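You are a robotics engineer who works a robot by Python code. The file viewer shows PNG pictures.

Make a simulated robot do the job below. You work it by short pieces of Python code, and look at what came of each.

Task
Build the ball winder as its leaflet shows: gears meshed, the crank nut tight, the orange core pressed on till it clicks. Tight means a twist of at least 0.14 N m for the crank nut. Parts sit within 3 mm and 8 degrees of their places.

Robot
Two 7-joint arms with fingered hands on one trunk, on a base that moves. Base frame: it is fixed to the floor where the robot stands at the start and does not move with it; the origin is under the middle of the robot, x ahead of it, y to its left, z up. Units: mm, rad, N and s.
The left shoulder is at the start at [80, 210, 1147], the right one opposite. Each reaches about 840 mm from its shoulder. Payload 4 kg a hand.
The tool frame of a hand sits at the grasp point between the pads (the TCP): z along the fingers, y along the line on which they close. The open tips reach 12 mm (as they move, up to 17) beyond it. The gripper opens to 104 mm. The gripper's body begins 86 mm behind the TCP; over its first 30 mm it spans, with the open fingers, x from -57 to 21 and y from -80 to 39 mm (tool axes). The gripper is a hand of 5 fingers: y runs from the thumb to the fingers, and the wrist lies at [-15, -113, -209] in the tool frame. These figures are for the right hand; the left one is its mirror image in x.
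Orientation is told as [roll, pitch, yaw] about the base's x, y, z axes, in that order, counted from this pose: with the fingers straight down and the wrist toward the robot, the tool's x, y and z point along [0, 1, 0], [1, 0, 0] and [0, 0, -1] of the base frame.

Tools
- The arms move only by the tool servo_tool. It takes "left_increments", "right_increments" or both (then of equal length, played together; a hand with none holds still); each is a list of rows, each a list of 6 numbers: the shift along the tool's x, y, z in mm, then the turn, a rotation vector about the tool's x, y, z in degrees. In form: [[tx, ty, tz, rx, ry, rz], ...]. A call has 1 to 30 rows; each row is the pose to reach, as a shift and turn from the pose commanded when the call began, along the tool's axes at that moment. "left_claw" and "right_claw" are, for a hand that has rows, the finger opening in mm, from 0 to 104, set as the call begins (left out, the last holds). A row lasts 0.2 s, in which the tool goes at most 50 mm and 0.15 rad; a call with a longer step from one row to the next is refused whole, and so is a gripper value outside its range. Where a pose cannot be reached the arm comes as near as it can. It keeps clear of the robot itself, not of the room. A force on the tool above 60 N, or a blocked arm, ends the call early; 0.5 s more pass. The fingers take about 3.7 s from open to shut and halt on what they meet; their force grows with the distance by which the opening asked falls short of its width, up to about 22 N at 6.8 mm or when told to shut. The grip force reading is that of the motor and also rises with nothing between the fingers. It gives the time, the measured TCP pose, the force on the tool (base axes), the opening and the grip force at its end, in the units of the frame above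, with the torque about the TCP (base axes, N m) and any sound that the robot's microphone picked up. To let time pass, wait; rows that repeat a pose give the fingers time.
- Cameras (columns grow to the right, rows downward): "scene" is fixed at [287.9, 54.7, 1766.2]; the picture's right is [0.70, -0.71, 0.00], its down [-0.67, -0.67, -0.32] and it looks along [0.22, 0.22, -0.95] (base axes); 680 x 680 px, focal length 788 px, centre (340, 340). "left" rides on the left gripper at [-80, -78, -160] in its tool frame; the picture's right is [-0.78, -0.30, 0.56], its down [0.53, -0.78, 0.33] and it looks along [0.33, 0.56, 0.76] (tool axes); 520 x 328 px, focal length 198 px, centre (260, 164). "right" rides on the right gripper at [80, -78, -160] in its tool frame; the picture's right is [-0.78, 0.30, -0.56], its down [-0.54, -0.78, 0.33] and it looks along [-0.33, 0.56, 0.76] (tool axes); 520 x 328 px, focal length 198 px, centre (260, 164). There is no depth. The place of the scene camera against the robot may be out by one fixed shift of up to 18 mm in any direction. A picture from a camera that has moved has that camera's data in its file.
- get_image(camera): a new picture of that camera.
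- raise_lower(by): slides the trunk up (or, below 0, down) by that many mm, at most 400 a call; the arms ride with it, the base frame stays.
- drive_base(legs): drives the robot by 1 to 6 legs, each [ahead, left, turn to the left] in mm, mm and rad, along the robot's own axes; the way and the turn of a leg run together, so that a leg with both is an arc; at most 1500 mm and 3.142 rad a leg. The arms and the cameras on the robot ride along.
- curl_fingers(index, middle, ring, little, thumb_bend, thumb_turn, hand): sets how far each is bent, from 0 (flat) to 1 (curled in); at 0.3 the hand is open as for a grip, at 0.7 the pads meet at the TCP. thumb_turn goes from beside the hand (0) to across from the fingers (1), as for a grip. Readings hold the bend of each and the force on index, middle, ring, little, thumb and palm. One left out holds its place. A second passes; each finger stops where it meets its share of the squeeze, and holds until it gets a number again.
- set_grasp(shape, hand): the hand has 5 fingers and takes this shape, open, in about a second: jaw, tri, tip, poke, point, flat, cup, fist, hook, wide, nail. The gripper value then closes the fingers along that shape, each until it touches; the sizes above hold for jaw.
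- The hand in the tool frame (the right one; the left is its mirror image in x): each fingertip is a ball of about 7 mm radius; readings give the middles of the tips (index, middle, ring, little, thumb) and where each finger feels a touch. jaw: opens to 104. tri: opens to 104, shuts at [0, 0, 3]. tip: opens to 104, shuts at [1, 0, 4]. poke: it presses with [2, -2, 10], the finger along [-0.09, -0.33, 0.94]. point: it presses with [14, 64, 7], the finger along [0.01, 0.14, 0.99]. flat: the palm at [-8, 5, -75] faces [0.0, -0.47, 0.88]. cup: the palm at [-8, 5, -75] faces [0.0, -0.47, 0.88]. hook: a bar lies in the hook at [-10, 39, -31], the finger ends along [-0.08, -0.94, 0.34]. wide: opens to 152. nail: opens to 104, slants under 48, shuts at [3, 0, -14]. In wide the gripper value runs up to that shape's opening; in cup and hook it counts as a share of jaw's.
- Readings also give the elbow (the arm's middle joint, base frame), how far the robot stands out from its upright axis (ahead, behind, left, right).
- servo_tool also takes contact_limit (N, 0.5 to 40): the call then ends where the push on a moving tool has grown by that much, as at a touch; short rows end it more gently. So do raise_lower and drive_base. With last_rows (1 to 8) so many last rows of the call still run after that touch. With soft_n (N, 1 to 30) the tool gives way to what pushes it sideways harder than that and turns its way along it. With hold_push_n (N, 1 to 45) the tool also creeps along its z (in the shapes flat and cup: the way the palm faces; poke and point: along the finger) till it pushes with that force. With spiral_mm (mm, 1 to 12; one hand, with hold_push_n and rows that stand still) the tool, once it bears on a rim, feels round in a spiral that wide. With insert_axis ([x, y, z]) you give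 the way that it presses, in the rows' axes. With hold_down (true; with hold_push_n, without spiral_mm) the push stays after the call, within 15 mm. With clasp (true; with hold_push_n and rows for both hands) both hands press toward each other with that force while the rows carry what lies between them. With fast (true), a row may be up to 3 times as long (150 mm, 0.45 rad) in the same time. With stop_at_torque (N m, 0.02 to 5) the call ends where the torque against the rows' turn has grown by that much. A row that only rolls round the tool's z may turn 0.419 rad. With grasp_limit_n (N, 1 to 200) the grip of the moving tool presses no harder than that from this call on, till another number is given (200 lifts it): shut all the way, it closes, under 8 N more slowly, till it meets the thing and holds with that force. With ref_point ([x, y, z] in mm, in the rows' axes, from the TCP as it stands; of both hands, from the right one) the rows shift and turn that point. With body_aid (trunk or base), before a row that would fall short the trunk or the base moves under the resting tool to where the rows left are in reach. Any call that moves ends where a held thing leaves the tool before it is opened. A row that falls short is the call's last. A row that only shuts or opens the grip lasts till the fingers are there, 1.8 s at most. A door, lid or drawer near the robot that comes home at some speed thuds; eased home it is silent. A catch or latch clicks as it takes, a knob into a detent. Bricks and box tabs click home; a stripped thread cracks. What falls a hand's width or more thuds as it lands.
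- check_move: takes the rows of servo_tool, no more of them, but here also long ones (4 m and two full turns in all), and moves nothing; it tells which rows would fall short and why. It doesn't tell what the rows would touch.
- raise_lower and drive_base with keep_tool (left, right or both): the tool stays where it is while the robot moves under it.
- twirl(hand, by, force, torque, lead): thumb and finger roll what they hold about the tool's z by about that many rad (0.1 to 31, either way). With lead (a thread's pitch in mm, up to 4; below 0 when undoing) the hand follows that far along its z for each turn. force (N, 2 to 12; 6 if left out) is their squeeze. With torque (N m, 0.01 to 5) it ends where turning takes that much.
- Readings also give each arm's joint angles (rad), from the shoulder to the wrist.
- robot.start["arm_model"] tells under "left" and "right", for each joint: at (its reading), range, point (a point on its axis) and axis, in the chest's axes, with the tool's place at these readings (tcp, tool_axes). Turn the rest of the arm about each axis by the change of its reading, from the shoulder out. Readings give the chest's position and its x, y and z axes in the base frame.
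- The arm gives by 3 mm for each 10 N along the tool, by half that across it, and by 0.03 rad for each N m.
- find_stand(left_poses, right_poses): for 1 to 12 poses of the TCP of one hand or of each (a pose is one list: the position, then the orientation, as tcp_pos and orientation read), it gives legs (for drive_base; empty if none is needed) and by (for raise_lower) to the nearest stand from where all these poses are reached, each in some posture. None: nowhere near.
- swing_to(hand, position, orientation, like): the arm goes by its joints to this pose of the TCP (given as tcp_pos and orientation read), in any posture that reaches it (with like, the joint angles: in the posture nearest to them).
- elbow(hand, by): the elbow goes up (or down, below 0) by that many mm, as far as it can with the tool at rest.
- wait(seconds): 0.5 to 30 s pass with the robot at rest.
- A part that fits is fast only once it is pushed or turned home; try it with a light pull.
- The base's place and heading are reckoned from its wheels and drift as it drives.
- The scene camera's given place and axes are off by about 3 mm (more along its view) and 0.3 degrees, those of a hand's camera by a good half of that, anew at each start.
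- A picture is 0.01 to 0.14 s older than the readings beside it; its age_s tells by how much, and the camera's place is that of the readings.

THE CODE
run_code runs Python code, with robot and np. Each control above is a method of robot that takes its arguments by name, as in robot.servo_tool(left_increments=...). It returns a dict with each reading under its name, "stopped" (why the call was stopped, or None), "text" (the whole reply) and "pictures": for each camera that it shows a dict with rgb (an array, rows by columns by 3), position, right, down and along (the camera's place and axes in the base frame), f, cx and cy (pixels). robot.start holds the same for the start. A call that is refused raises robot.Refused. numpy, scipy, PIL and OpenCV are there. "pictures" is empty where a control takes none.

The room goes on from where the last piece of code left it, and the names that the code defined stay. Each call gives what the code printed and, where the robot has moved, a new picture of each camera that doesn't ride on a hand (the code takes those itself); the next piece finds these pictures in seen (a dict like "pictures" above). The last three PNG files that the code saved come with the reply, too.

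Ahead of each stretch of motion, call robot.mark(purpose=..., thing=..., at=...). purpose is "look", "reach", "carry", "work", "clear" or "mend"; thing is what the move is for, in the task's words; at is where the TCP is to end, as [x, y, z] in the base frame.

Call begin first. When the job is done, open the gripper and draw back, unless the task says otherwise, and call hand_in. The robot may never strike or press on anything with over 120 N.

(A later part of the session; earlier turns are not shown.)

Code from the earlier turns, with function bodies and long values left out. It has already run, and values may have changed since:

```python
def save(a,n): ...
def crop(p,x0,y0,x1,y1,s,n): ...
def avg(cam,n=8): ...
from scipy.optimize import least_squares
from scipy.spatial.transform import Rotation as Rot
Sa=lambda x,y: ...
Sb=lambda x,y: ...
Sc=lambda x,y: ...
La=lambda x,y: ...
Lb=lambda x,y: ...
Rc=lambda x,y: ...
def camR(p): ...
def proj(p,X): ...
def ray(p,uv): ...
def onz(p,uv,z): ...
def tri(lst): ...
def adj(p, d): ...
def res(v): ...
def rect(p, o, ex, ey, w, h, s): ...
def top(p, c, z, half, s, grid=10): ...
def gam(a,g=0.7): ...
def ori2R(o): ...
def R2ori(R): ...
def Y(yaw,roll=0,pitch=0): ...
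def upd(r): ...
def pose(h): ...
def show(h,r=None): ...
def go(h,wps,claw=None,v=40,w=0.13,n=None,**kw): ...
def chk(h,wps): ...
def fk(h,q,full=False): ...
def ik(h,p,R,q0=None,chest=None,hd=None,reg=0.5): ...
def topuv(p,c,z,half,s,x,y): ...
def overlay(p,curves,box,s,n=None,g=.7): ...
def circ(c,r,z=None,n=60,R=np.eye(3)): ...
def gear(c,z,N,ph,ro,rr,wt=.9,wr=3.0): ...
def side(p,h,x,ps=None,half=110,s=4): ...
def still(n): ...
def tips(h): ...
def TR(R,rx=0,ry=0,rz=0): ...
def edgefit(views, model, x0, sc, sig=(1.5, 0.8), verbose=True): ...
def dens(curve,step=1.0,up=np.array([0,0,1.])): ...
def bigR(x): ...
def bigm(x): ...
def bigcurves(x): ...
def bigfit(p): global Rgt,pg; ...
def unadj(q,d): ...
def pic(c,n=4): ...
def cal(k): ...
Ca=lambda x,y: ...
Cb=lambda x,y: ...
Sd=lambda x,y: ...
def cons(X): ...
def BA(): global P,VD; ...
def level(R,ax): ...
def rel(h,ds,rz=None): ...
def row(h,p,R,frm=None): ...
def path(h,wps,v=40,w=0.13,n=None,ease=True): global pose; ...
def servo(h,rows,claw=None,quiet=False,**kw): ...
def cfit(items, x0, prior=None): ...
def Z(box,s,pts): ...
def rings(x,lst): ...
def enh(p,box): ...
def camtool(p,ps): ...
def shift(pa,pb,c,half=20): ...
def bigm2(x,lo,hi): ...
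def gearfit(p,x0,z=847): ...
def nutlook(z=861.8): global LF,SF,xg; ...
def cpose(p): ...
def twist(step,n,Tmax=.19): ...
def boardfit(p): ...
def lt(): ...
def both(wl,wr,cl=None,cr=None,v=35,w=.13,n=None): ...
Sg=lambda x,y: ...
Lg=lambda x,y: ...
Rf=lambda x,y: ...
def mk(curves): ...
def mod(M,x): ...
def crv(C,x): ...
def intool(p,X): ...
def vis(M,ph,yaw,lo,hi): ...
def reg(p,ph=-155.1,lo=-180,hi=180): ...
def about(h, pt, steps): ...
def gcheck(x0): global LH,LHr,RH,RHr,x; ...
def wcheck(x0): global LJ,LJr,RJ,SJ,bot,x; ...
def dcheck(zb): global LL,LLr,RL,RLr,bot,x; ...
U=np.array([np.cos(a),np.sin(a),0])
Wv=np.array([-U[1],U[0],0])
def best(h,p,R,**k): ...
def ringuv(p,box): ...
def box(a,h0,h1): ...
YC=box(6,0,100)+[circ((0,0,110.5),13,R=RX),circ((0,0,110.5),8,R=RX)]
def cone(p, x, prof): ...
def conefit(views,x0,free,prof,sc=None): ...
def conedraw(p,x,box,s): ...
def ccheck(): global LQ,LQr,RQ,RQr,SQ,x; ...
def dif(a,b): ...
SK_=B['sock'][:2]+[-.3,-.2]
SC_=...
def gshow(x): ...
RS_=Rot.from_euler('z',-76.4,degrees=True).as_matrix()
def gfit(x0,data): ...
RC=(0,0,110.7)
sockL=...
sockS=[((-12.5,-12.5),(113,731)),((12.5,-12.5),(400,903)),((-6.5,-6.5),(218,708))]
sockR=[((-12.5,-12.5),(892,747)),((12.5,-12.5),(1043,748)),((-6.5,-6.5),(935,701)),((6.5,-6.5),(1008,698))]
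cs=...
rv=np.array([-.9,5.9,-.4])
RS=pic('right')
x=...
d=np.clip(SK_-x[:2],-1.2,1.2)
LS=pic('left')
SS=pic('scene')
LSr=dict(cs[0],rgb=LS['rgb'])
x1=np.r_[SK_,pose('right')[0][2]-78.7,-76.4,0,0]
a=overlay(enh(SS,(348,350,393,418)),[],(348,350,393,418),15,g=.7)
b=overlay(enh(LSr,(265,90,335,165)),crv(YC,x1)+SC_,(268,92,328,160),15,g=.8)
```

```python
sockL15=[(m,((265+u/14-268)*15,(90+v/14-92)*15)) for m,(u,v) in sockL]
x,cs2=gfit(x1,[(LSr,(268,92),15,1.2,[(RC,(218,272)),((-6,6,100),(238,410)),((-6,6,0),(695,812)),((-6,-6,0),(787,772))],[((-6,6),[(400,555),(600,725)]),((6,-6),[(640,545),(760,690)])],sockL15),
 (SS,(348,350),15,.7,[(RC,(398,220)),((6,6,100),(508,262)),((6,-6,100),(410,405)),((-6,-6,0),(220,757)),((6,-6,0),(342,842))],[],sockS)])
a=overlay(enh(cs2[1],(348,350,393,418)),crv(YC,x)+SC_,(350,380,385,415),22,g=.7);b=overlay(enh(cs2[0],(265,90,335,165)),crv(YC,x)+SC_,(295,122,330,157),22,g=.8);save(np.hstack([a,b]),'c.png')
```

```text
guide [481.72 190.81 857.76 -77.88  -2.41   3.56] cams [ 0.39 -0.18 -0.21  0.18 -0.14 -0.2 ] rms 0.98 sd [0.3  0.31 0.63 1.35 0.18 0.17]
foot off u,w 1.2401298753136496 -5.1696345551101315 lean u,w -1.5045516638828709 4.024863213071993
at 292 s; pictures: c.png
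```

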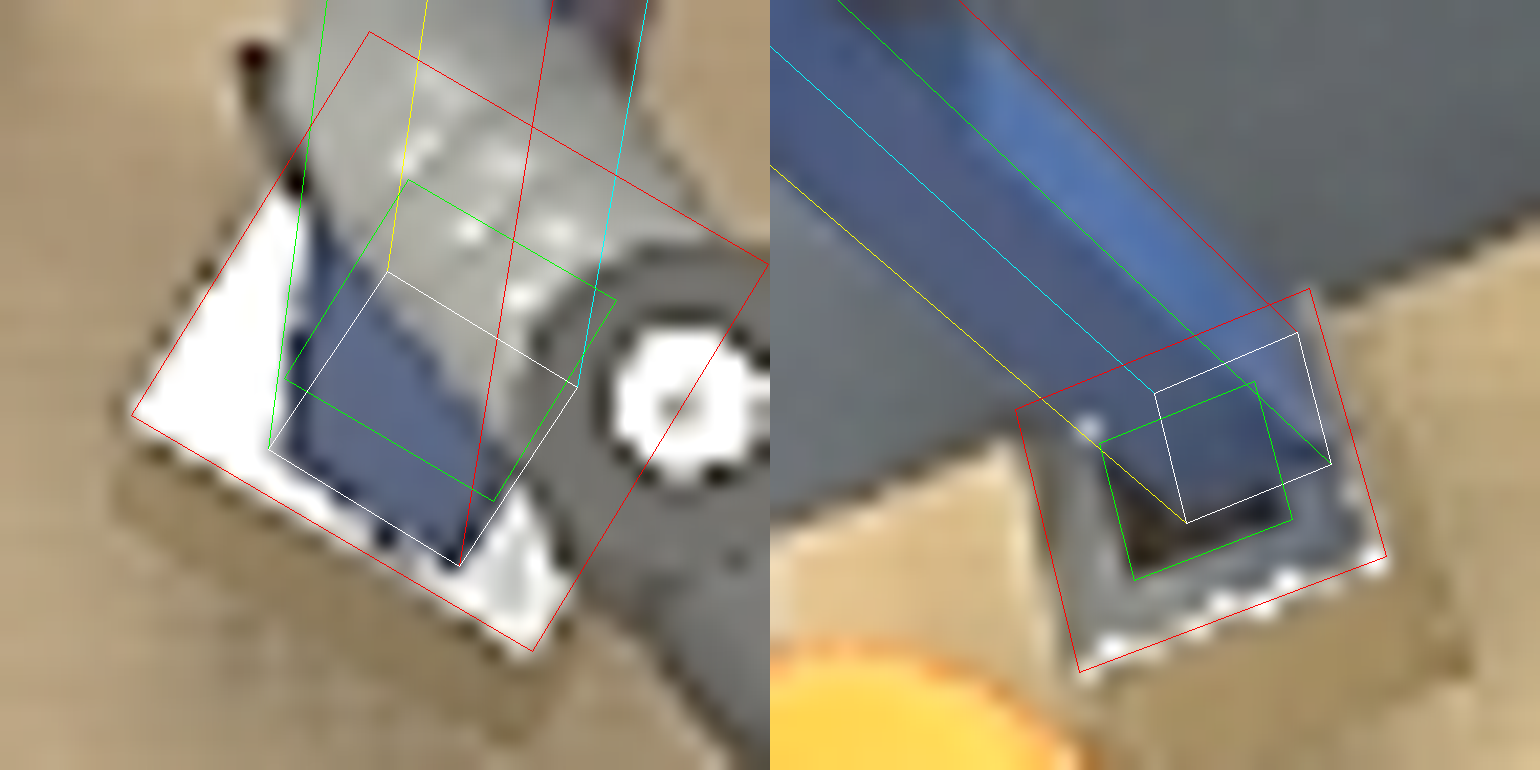

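```python
robot.mark(purpose='mend',thing='blue yarn guide',at=[488,190,937])
d=-1.2*U+4.9*Wv;rv=np.array([2.3,-3.5,1.3])
servo('right',about('right',x[:3],[(np.array([0,0,1.5]),[0,0,0])]+[(d*f+[0,0,2],rv*f) for f in(.4,.8,1)]))
def glook():
    global LS,SS,LSr
    LS=pic('left',8);SS=pic('scene');LSr=dict(cs[0],rgb=LS['rgb'])
    a=overlay(enh(SS,(348,350,393,418)),[],(348,350,393,418),15,g=.7);b=overlay(enh(LSr,(265,90,335,165)),[],(268,92,328,160),15,g=.8);save(np.hstack([b,a]),'c.png')
glook()
```

```text
t 293.4 stopped: None
right pos [488.0, 189.6, 937.7] ori [92.36  2.18 14.55] F [0.0, -0.3, 0.0] M [0.0, -0.02, 0.01] w 6.5 g 13.8
 ff [8.7, 4.3, 0.0, 0.0, 12.9, 0.0] tips [[8.4, 7.5, 3.7], [-9.5, 10.2, 4.5], [-25.1, -3.8, -65.0], [-36.5, -6.4, -69.9], [-0.6, -13.8, 2.1]] q [-1.239, 0.798, 1.484, 1.319, 0.819, -1.271, -0.072]
 > right_touch: [[7.7, 3.7, 4.4], [-8.4, 4.3, 3.6], -, -, [-0.7, -7.8, 3.0]]
 > right joints allow a turn about the tool's z of: [2.443, -1.396]
 meas-cmd [-1.16 -0.72  0.03]
at 293 s; pictures: scene, c.png
```

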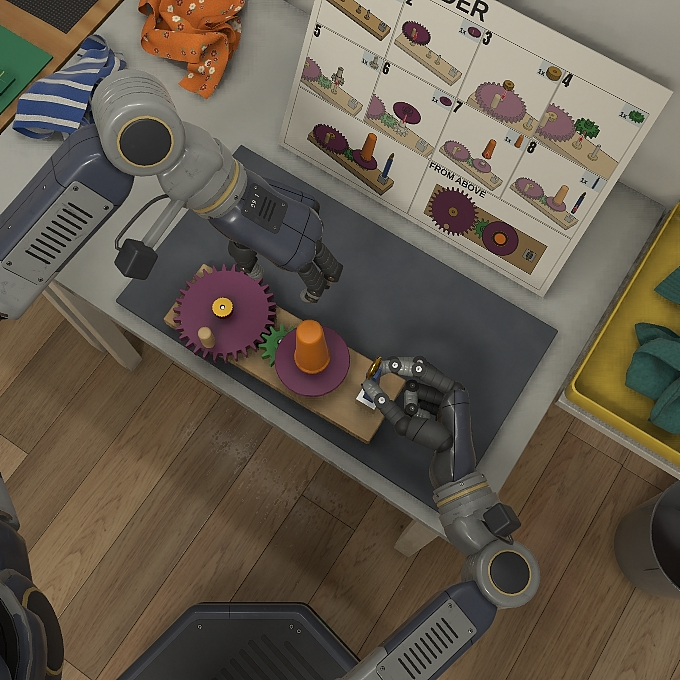

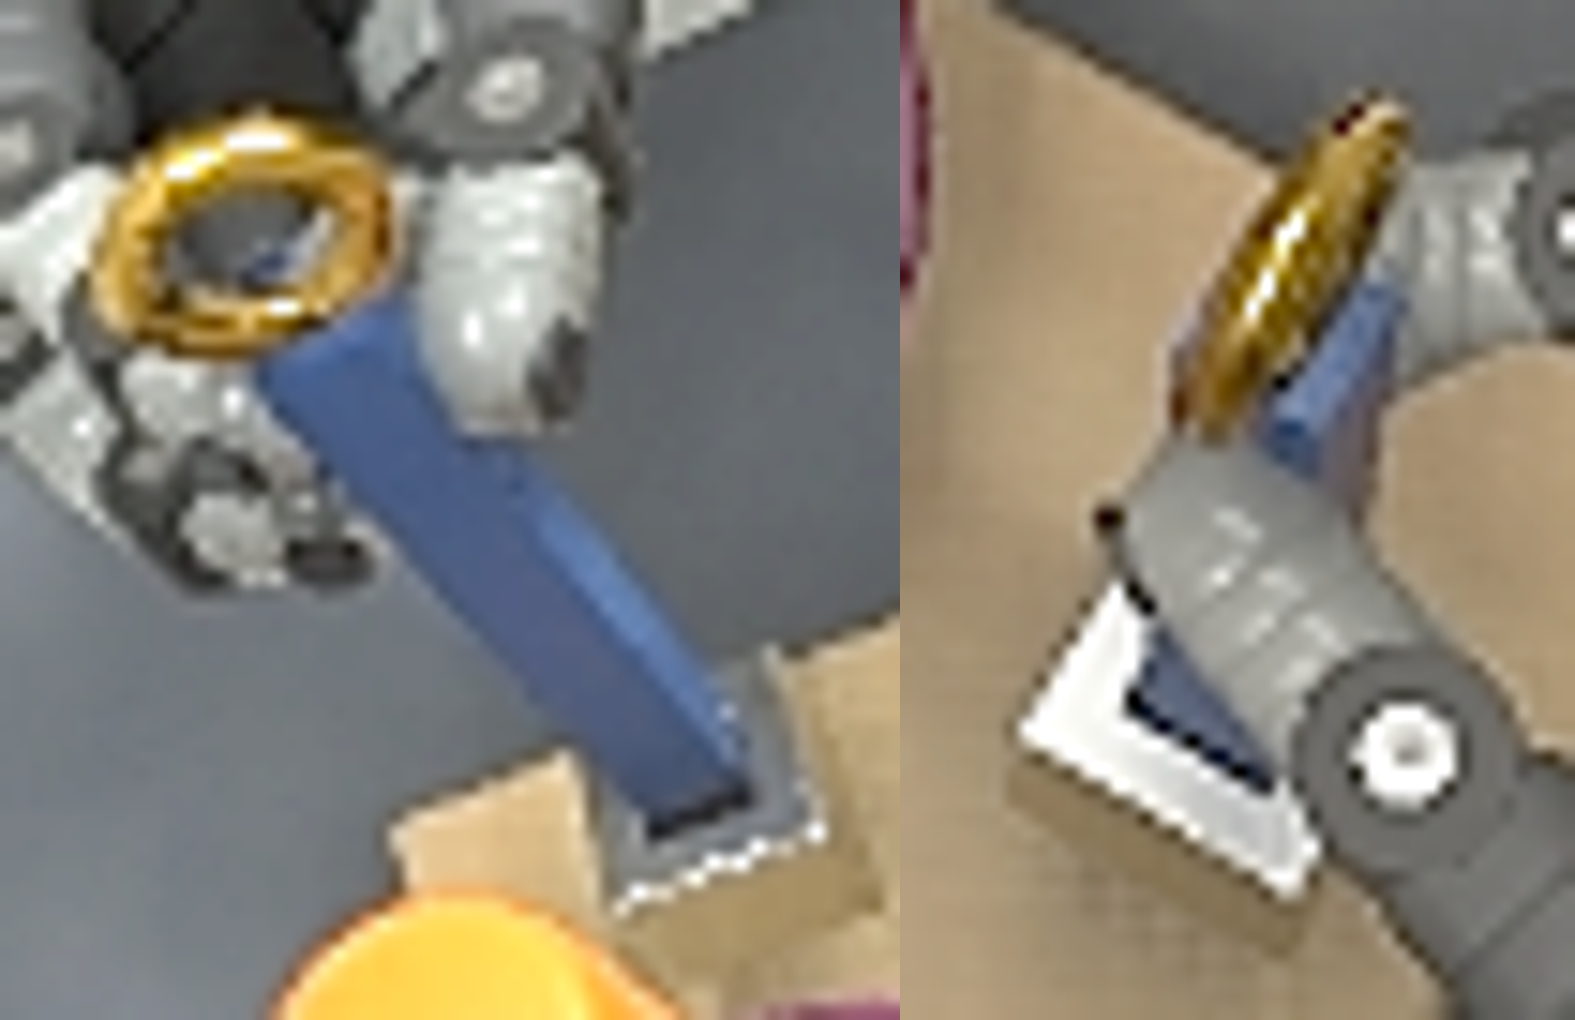

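```python
x,cs2=gfit(x1,[(LSr,(268,92),15,1.2,[(RC,(243,238)),((-6,6,100),(252,378)),((-6,6,0),(640,815)),((-6,-6,0),(742,773))],[((-6,6),[(385,545),(545,722)]),((6,-6),[(585,500),(715,690)])],sockL15),
 (SS,(348,350),15,.7,[(RC,(392,268)),((6,6,100),(500,300)),((6,-6,100),(400,462)),((-6,-6,0),(228,692))],[],sockS)])
d=np.clip(SK_-x[:2],-.7,.7);print(d)
robot.mark(purpose='carry',thing='blue yarn guide',at=[488,190,910])
servo('right',rel('right',[(d[0],d[1],-z) for z in (.5,1.3,2.1,2.9,3.7,4.6,6,8,12,16,20,23,25,26.5,28,29.5,31)]),contact_limit=2.5)
glook()
```

```text
guide [486.13 192.54 859.15 -80.81  -0.36  -0.39] cams [-0.05  0.22  0.45  0.35 -0.18 -0.09] rms 1.21 sd [0.34 0.36 0.64 1.44 0.21 0.2 ]
foot off u,w 0.5908442900261044 -0.48163228954805104 lean u,w -0.43722609381116073 -0.29338688230142446
[0.33 0.69]
t 297.1 stopped: stopped in row 16 (right hand): the force on the tool changed by as much as was asked; the commanded pose now lies on the row's line, as far along as the tool got
right pos [488.7, 189.5, 912.1] ori [92.3   2.29 14.32] F [-0.4, 0.1, 1.3] M [0.0, -0.01, 0.01] w 6.2 g 13.8
 ff [9.1, 3.4, 0.0, 0.1, 13.0, 0.1] tips [[8.4, 7.5, 3.7], [-9.5, 10.2, 4.5], [-25.1, -3.8, -65.0], [-36.5, -6.4, -69.9], [-0.6, -13.8, 2.1]] q [-1.218, 0.77, 1.494, 1.243, 0.86, -1.251, -0.141]
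 > right_touch: [[8.4, 4.6, 4.4], [-9.1, 5.1, 4.6], -, -, [0.2, -7.5, 2.9]]
 > right joints allow a turn about the tool's z of: [2.269, -1.222]
 > stopped in row 16 (right hand): the force on the tool changed by as much as was asked; the commanded pose now lies on the row's line, as far along as the tool got
 meas-cmd [0. 0. 0.]
at 297 s; pictures: scene, c.png
```

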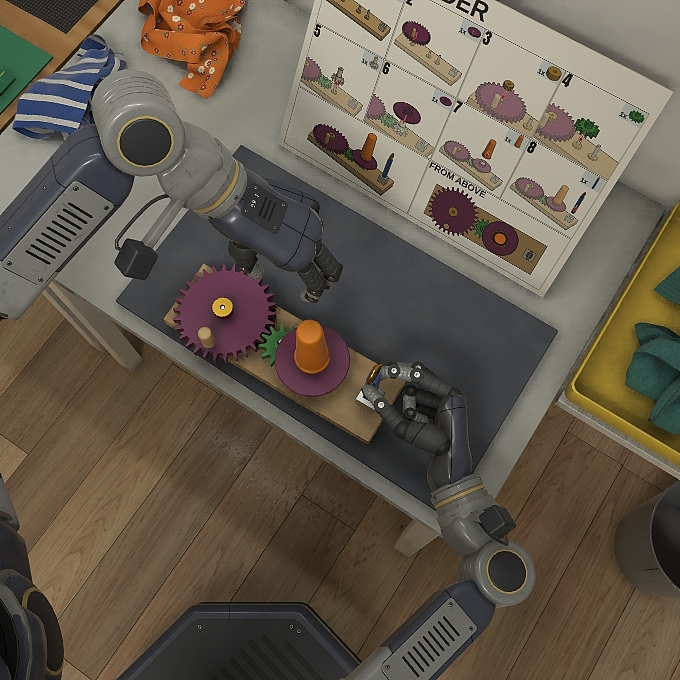

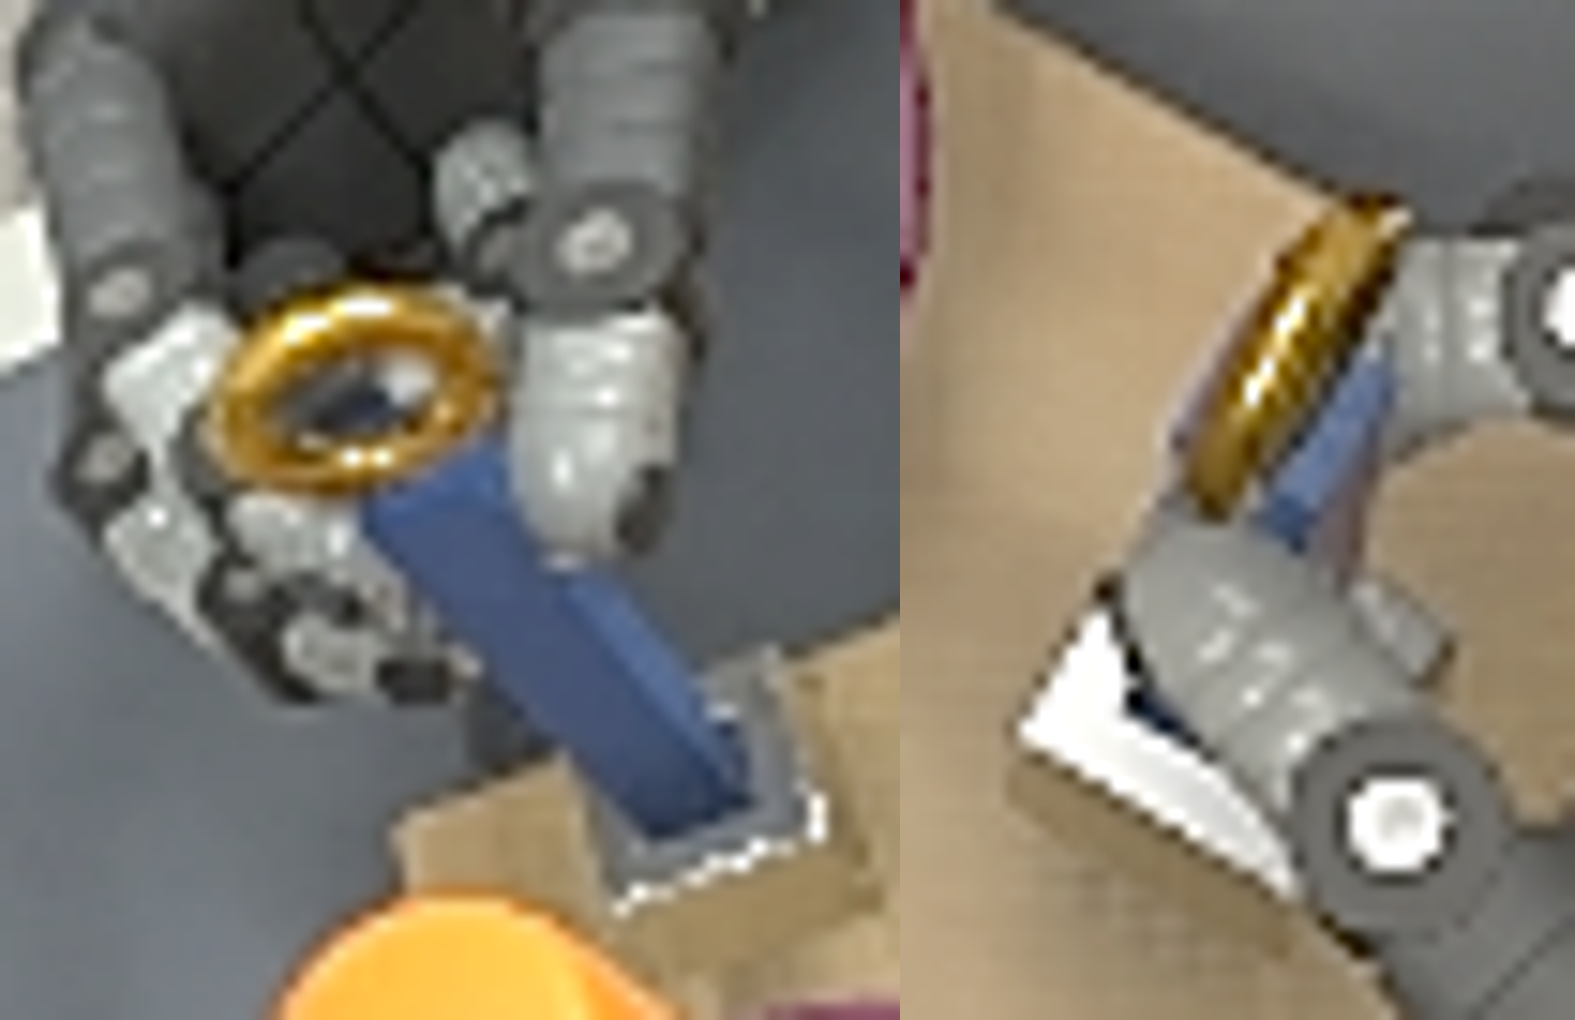

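```python
print(pose('right')); print(pose('left'))
from PIL import Image
for c in ('scene','left','right'):
    p=robot.get_image(camera=c)
    pp=p['pictures'][c] if 'pictures' in p else p
    im=Image.fromarray(pp['rgb'])
    if c!='scene': im=im.resize((1040,656),Image.LANCZOS)
    im.save(f'now_{c}.png')
```

```text
(array([488.7, 189.5, 912.1]), array([[ 0.05,  0.97, -0.25],
       [-0.03,  0.25,  0.97],
       [ 1.  , -0.04,  0.04]]))
(array([ 480.7,  321.1, 1001.1]), array([[ 0.89,  0.47, -0.  ],
       [ 0.47, -0.89, -0.  ],
       [-0.  ,  0.  , -1.  ]]))
at 297 s; pictures: now_scene.png, now_left.png, now_right.png
```

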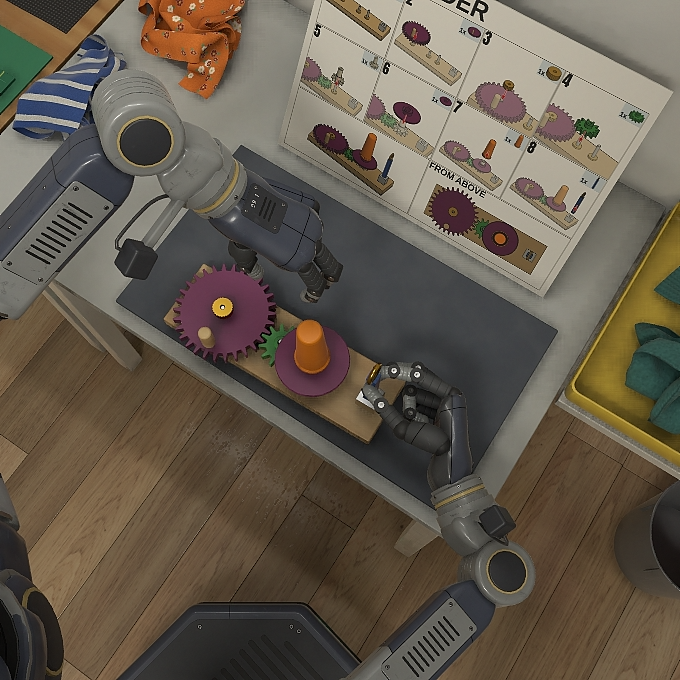

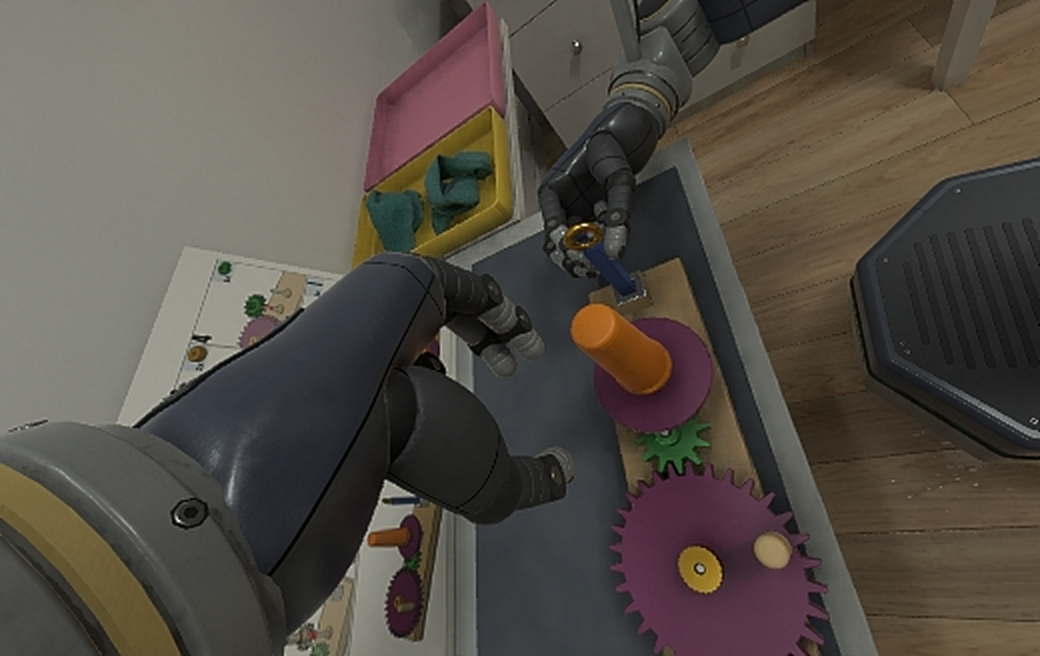

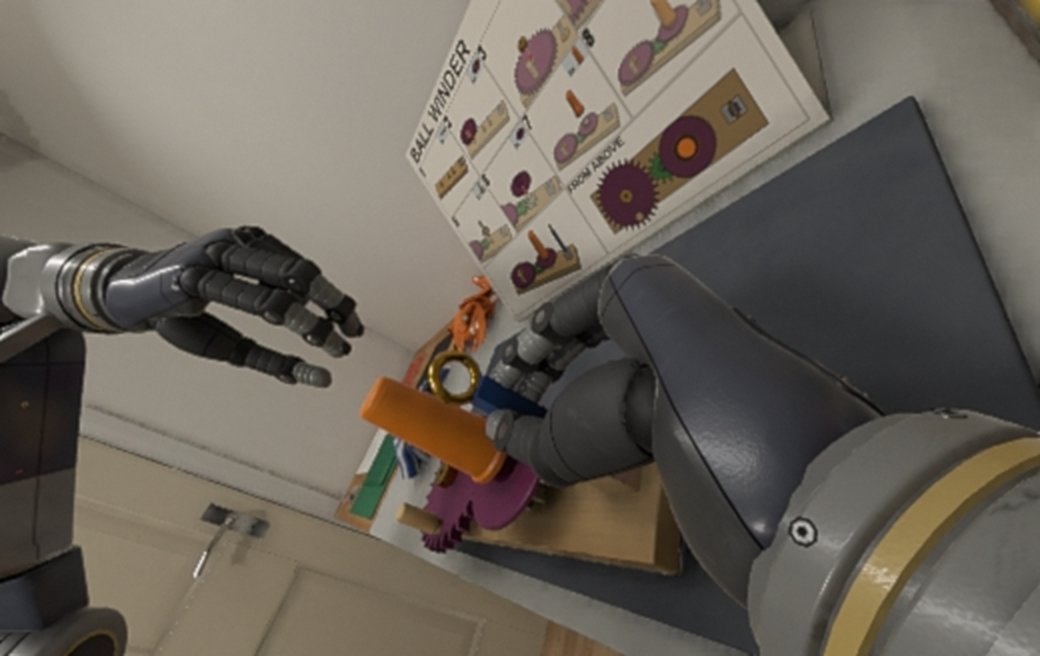

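```python
p0,_=pose('right')
robot.mark(purpose='work',thing='blue yarn guide',at=[float(p0[0]),float(p0[1]),float(p0[2]-2)])
r=servo('right',rel('right',[(0,0,-z) for z in (0.7,1.4,2.1,2.8,3.5,4.2,4.9,5.6)]),contact_limit=7)
print(r['text'])
```

```text
t 299.1 stopped: stopped in row 7 (right hand): the force on the tool changed by as much as was asked; the commanded pose now lies on the row's line, as far along as the tool got
right pos [488.4, 189.7, 911.9] ori [92.3   2.06 14.44] F [-0.1, 0.2, 2.6] M [0.02, 0.04, 0.03] w 6.0 g 14.1
 ff [8.3, 4.1, 0.0, 0.0, 13.2, 0.0] tips [[9.5, 8.7, 4.1], [-9.5, 10.2, 4.5], [-25.1, -3.8, -65.0], [-36.5, -6.4, -69.9], [-0.6, -13.8, 2.1]] q [-1.218, 0.768, 1.492, 1.243, 0.862, -1.25, -0.143]
 > right_touch: [[7.9, 4.3, 3.7], [-9.2, 4.9, 3.6], -, -, [0.1, -7.8, 3.5]]
 > right joints allow a turn about the tool's z of: [2.269, -1.222]
 > stopped in row 7 (right hand): the force on the tool changed by as much as was asked; the commanded pose now lies on the row's line, as far along as the tool got
 meas-cmd [0. 0. 0.]
t: 299.1
left_tcp_pos: [480.7, 321.1, 1001.1]
left_orientation: [-0.002, -0.003, -1.087]
left_force: [-0.4, 0.7, -0.1]
left_moment: [0.01, 0.02, -0.02]
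left_width: 44.0
left_grasp_force: 0.1
left_shape: tri
left_bend: [0.54, 0.53, 0.95, 0.96, 0.53, 1.0]
left_finger forces: [0.0, 0.1, 0.0, 0.0, 0.0, 0.0]
left_fingertips: [[-9.3, 28.7, 3.8], [9.5, 28.4, 4.6], [24.3, -6.4, -56.8], [36.1, -8.0, -62.2], [0.1, -30.2, 3.2]]
left_joint angles: [1.166, 1.333, -1.052, 1.447, 1.747, -1.614, -0.813]
left_elbow: [176.8, 485.5, 1070.7]
right_tcp_pos: [488.4, 189.7, 911.9]
right_orientation: [1.611, 0.036, 0.252]
right_force: [-0.1, 0.2, 2.6]
right_moment: [0.02, 0.04, 0.03]
right_width: 6.0
right_grasp_force: 14.1
right_shape: tri
right_bend: [0.69, 0.68, 1.0, 1.0, 0.66, 1.0]
right_finger forces: [8.3, 4.1, 0.0, 0.0, 13.2, 0.0]
right_fingertips: [[9.5, 8.7, 4.1], [-9.5, 10.2, 4.5], [-25.1, -3.8, -65.0], [-36.5, -6.4, -69.9], [-0.6, -13.8, 2.1]]
right_touch: [[7.9, 4.3, 3.7], [-9.2, 4.9, 3.6], -, -, [0.1, -7.8, 3.5]]
right_joint angles: [-1.218, 0.768, 1.492, 1.243, 0.862, -1.25, -0.143]
right_elbow: [132.1, -8.6, 934.7]
right joints allow a turn about the tool's z of: [2.269, -1.222]
trunk travel left (down, up): [-526.0, 314.0]
robot x, y, heading: [-1.0, 2.0, 0.001]
stands out: [552.0, 270.0, 548.0, 297.0]
chest position: [1.6, 1.9, 1149.7]
chest axes: [[1.0, 0.0, -0.002], [0.0, 1.0, -0.0017], [0.002, 0.0017, 1.0]]
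stopped in row 7 (right hand): the force on the tool changed by as much as was asked; the commanded pose now lies on the row's line, as far along as the tool got
at 299 s; pictures: scene
```

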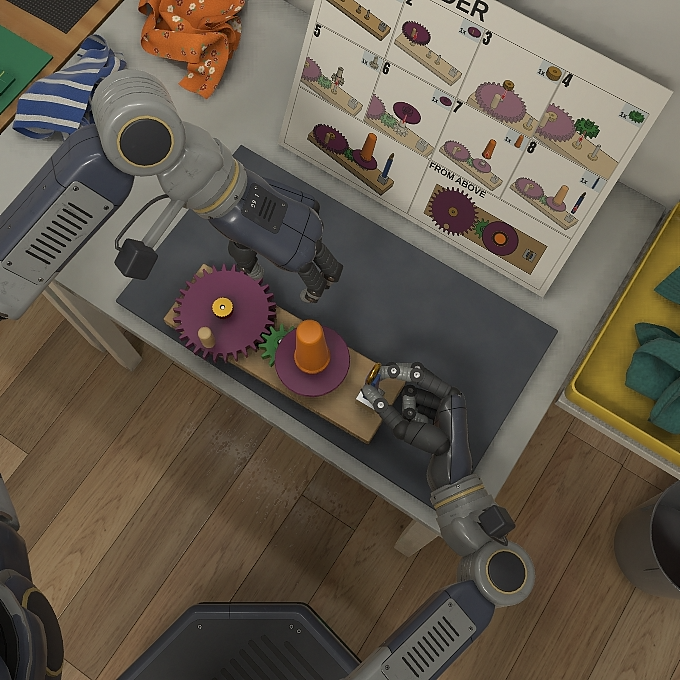

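```python
pr,Rr=pose('right'); pl,Rl=pose('left')
U3=np.array([U[0],U[1],0.0])
wr=[(pr+U3*35+[0,0,2],Rr),(pr+U3*100+[-15,0,50],Rr)]
wl=[(pl+[-10,15,70],Rl)]
rr=path('right',wr,25,.13); rl=path('left',wl,25,.13,len(rr))
c=robot.check_move(right_increments=rr,left_increments=rl)
print(c['text'])
```

```text
every row is in reach
left fingertips at the last pose, as now bent (base frame): [[476.0, 306.0, 1066.0], [492.0, 315.0, 1066.0], [490.0, 354.0, 1126.0], [499.0, 360.0, 1132.0], [457.0, 363.0, 1067.0]]
right fingertips at the last pose, as now bent (base frame): [[506.0, 98.0, 970.0], [506.0, 99.0, 952.0], [509.0, 29.0, 934.0], [508.0, 24.0, 922.0], [485.0, 92.0, 962.0]]
at 299 s; pictures: scene
```

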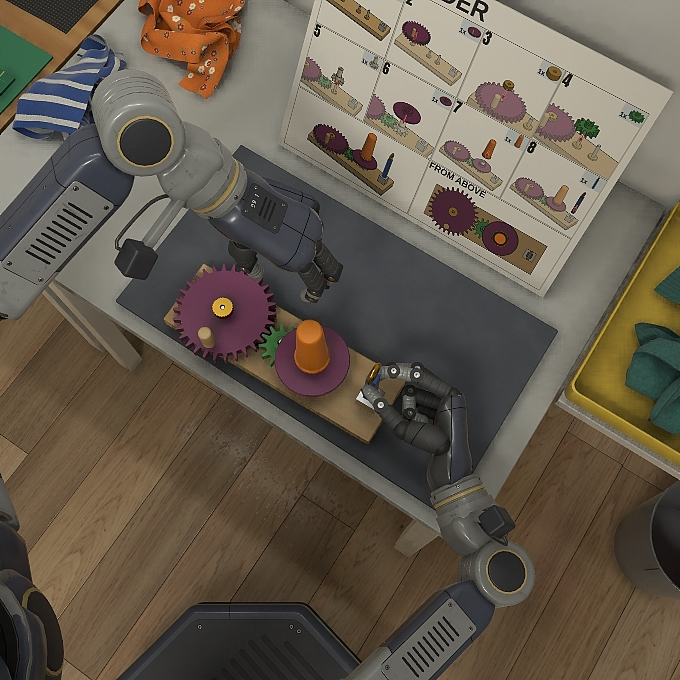

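```python
robot.mark(purpose='clear',thing='blue yarn guide',at=[float(x) for x in wr[-1][0]])
r=servo('right',still(1),claw=36)
if r['right_width']>22:
    r=both(wl,wr,v=25)
for c in ('left','right'):
    p=robot.get_image(camera=c)
    pp=p['pictures'][c]
    Image.fromarray(pp['rgb']).resize((1040,656),Image.LANCZOS).save(f'now_{c}.png')
ps=pic('scene')
Image.fromarray(np.clip(ps['rgb'],0,255).astype(np.uint8)[240:460,150:420]).resize((1080,880),Image.LANCZOS).save('now_scene.png')
```

```text
t 300.7 stopped: None
right pos [488.2, 189.3, 910.4] ori [92.3   2.06 14.55] F [-0.3, 0.5, -0.1] M [-0.02, -0.06, 0.0] w 35.3 g 0.0
 ff [0.0, 0.0, 0.0, 0.0, 0.0, 0.0] tips [[9.6, 24.7, 4.4], [-8.7, 24.1, 3.9], [-24.6, -7.4, -56.5], [-36.5, -7.8, -61.8], [-0.1, -26.4, 3.3]] q [-1.22, 0.766, 1.494, 1.243, 0.864, -1.251, -0.145]
 > left_mean force: [-0.09, 0.06, 0.13]
 > right_mean force: [-0.08, 0.1, 0.68]
 > right joints allow a turn about the tool's z of: [2.269, -1.222]
 meas-cmd [-0.2 -0.4 -1.5]
t 302.4 stopped: None
left pos [471.5, 336.7, 1069.8] ori [  0.    -0.06 -62.28] F [-0.8, -0.9, -0.8] M [0.01, -0.01, 0.03] w 44.0 g 0.1
 ff [0.1, 0.0, 0.0, 0.1, 0.0, 0.0] tips [[-9.3, 28.7, 3.8], [9.5, 28.4, 4.6], [24.3, -6.4, -56.8], [36.1, -8.0, -62.2], [0.1, -30.2, 3.2]] q [1.161, 1.478, -0.951, 1.379, 1.854, -1.724, -0.773]
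 meas-cmd [ 0.8  0.6 -1.3]
t 302.4 stopped: None
right pos [497.2, 91.2, 961.0] ori [92.3   2.12 14.38] F [0.4, 0.0, 0.0] M [0.01, -0.02, 0.01] w 35.4 g 0.1
 ff [0.0, 0.1, 0.0, 0.0, 0.0, 0.0] tips [[9.6, 24.7, 4.4], [-8.7, 24.1, 3.9], [-24.6, -7.4, -56.5], [-36.5, -7.8, -61.8], [-0.1, -26.4, 3.3]] q [-1.065, 0.728, 1.438, 1.47, 0.86, -1.517, 0.063]
 > left joints allow a turn about the tool's z of: [0.873, -1.745]
 > right joints allow a turn about the tool's z of: [1.222, -1.571]
 meas-cmd [ 0.29 -1.3  -0.9 ]
at 302 s; pictures: scene, now_left.png, now_right.png, now_scene.png
```

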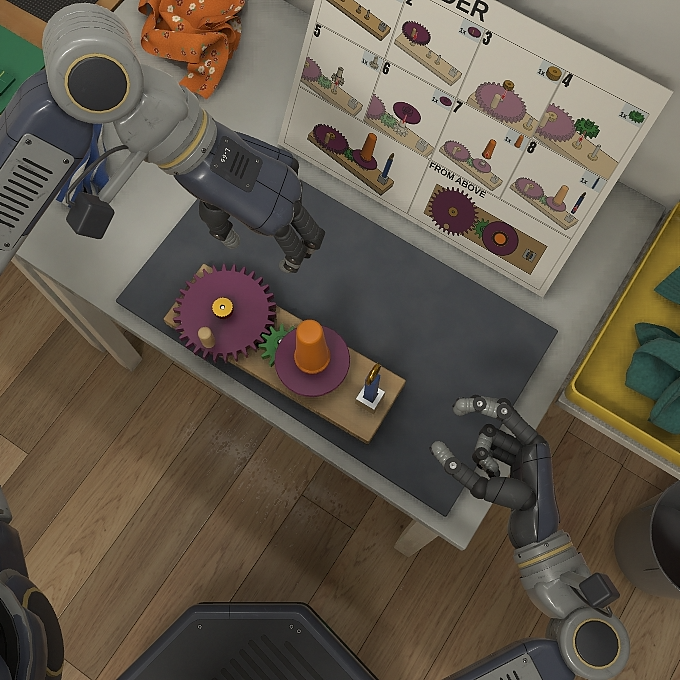

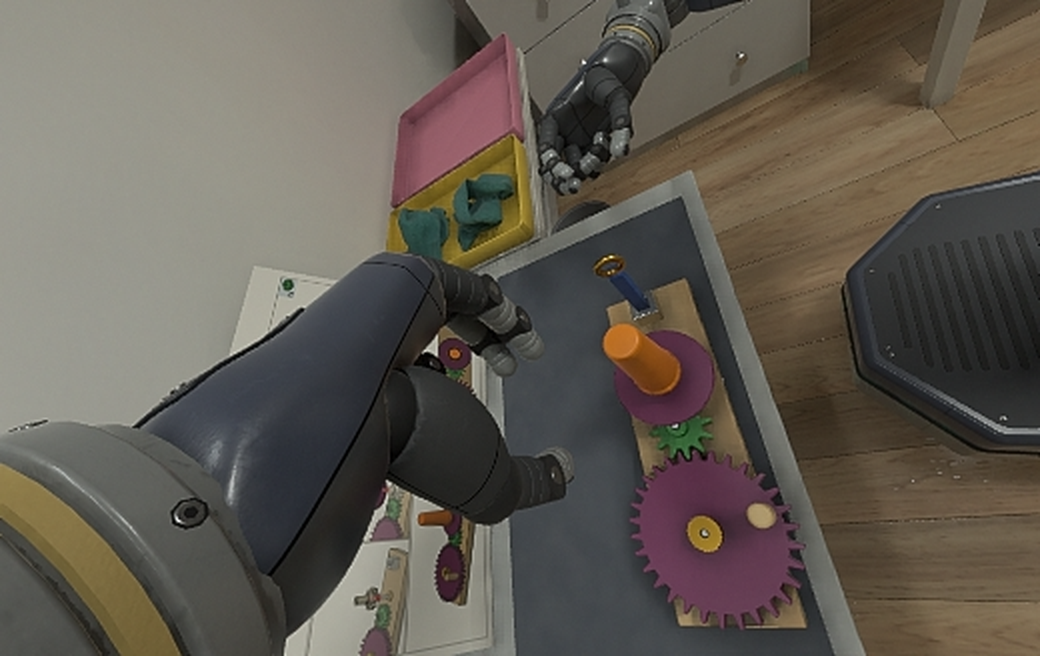

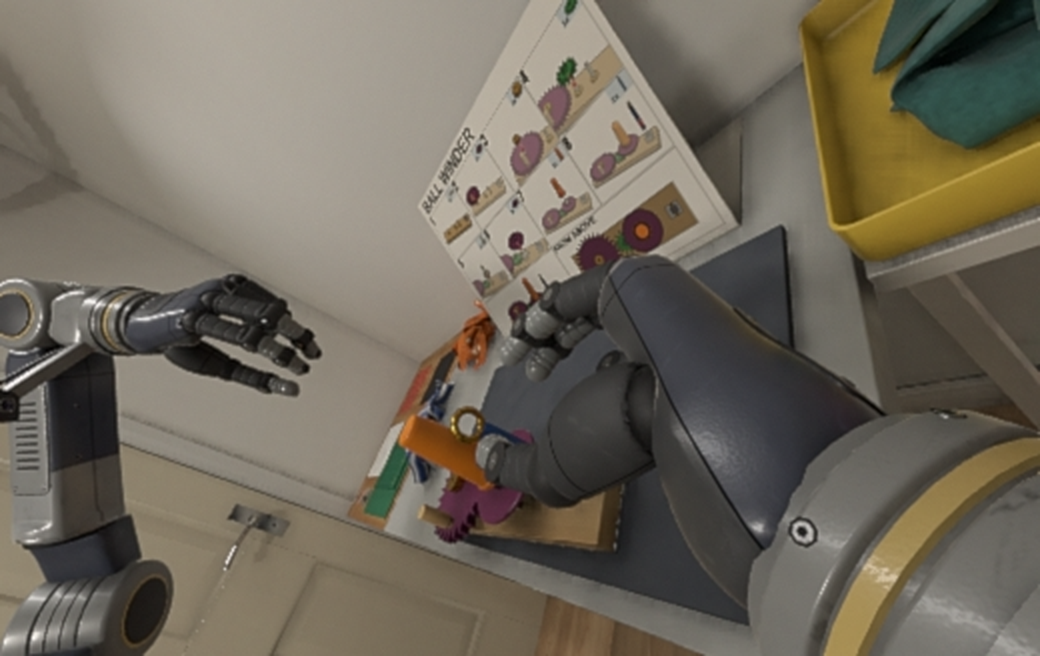

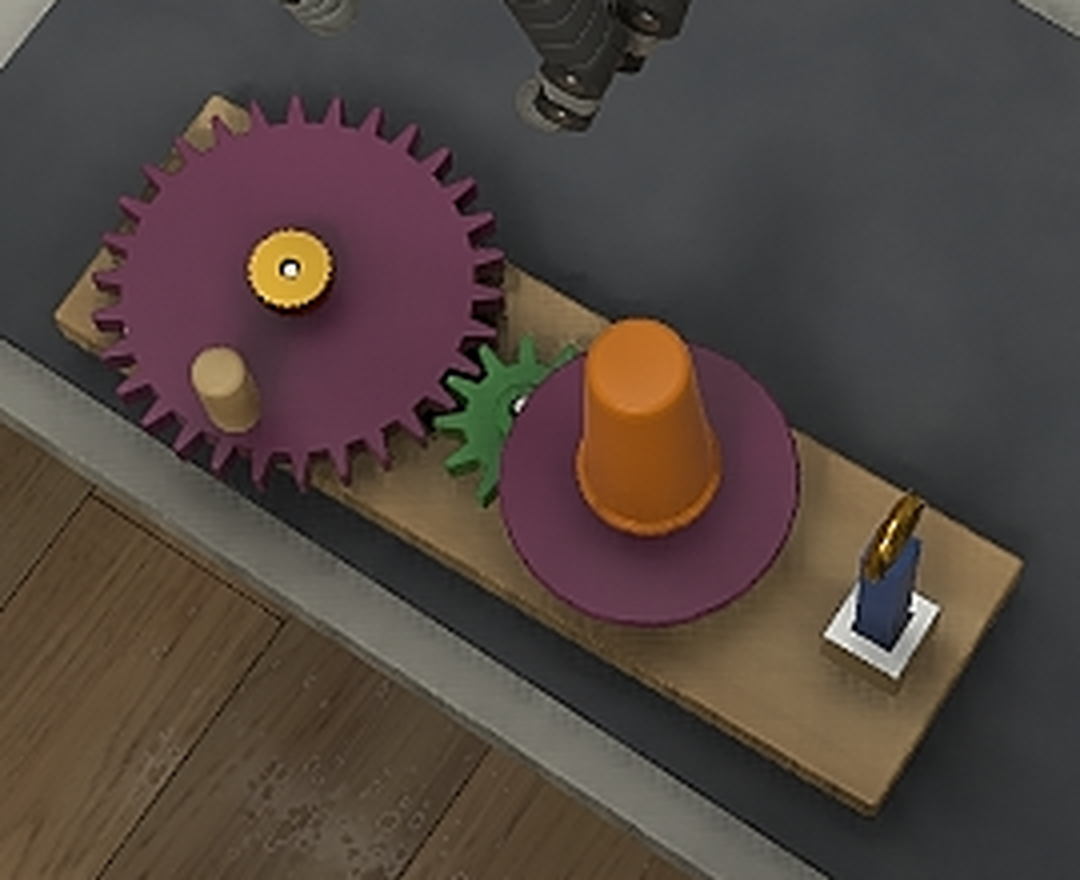

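```python
PS=pic('scene',8); PL=pic('left',8); PR=pic('right',8)
def cr(p,box,s,name,g=0.75):
    a=np.clip(p['rgb'],0,255).astype(float)[box[1]:box[3],box[0]:box[2]]
    a=(255*(a/255)**g).astype(np.uint8)
    Image.fromarray(a).resize(((box[2]-box[0])*s,(box[3]-box[1])*s),Image.LANCZOS).save(name)
cr(PL,(280,115,420,325),6,'fl.png')
cr(PR,(185,190,325,290),8,'fr.png')
cr(PS,(280,100,620,300),4,'fs.png',1)
```

```text
at 302 s; pictures: fl.png, fr.png, fs.png
```

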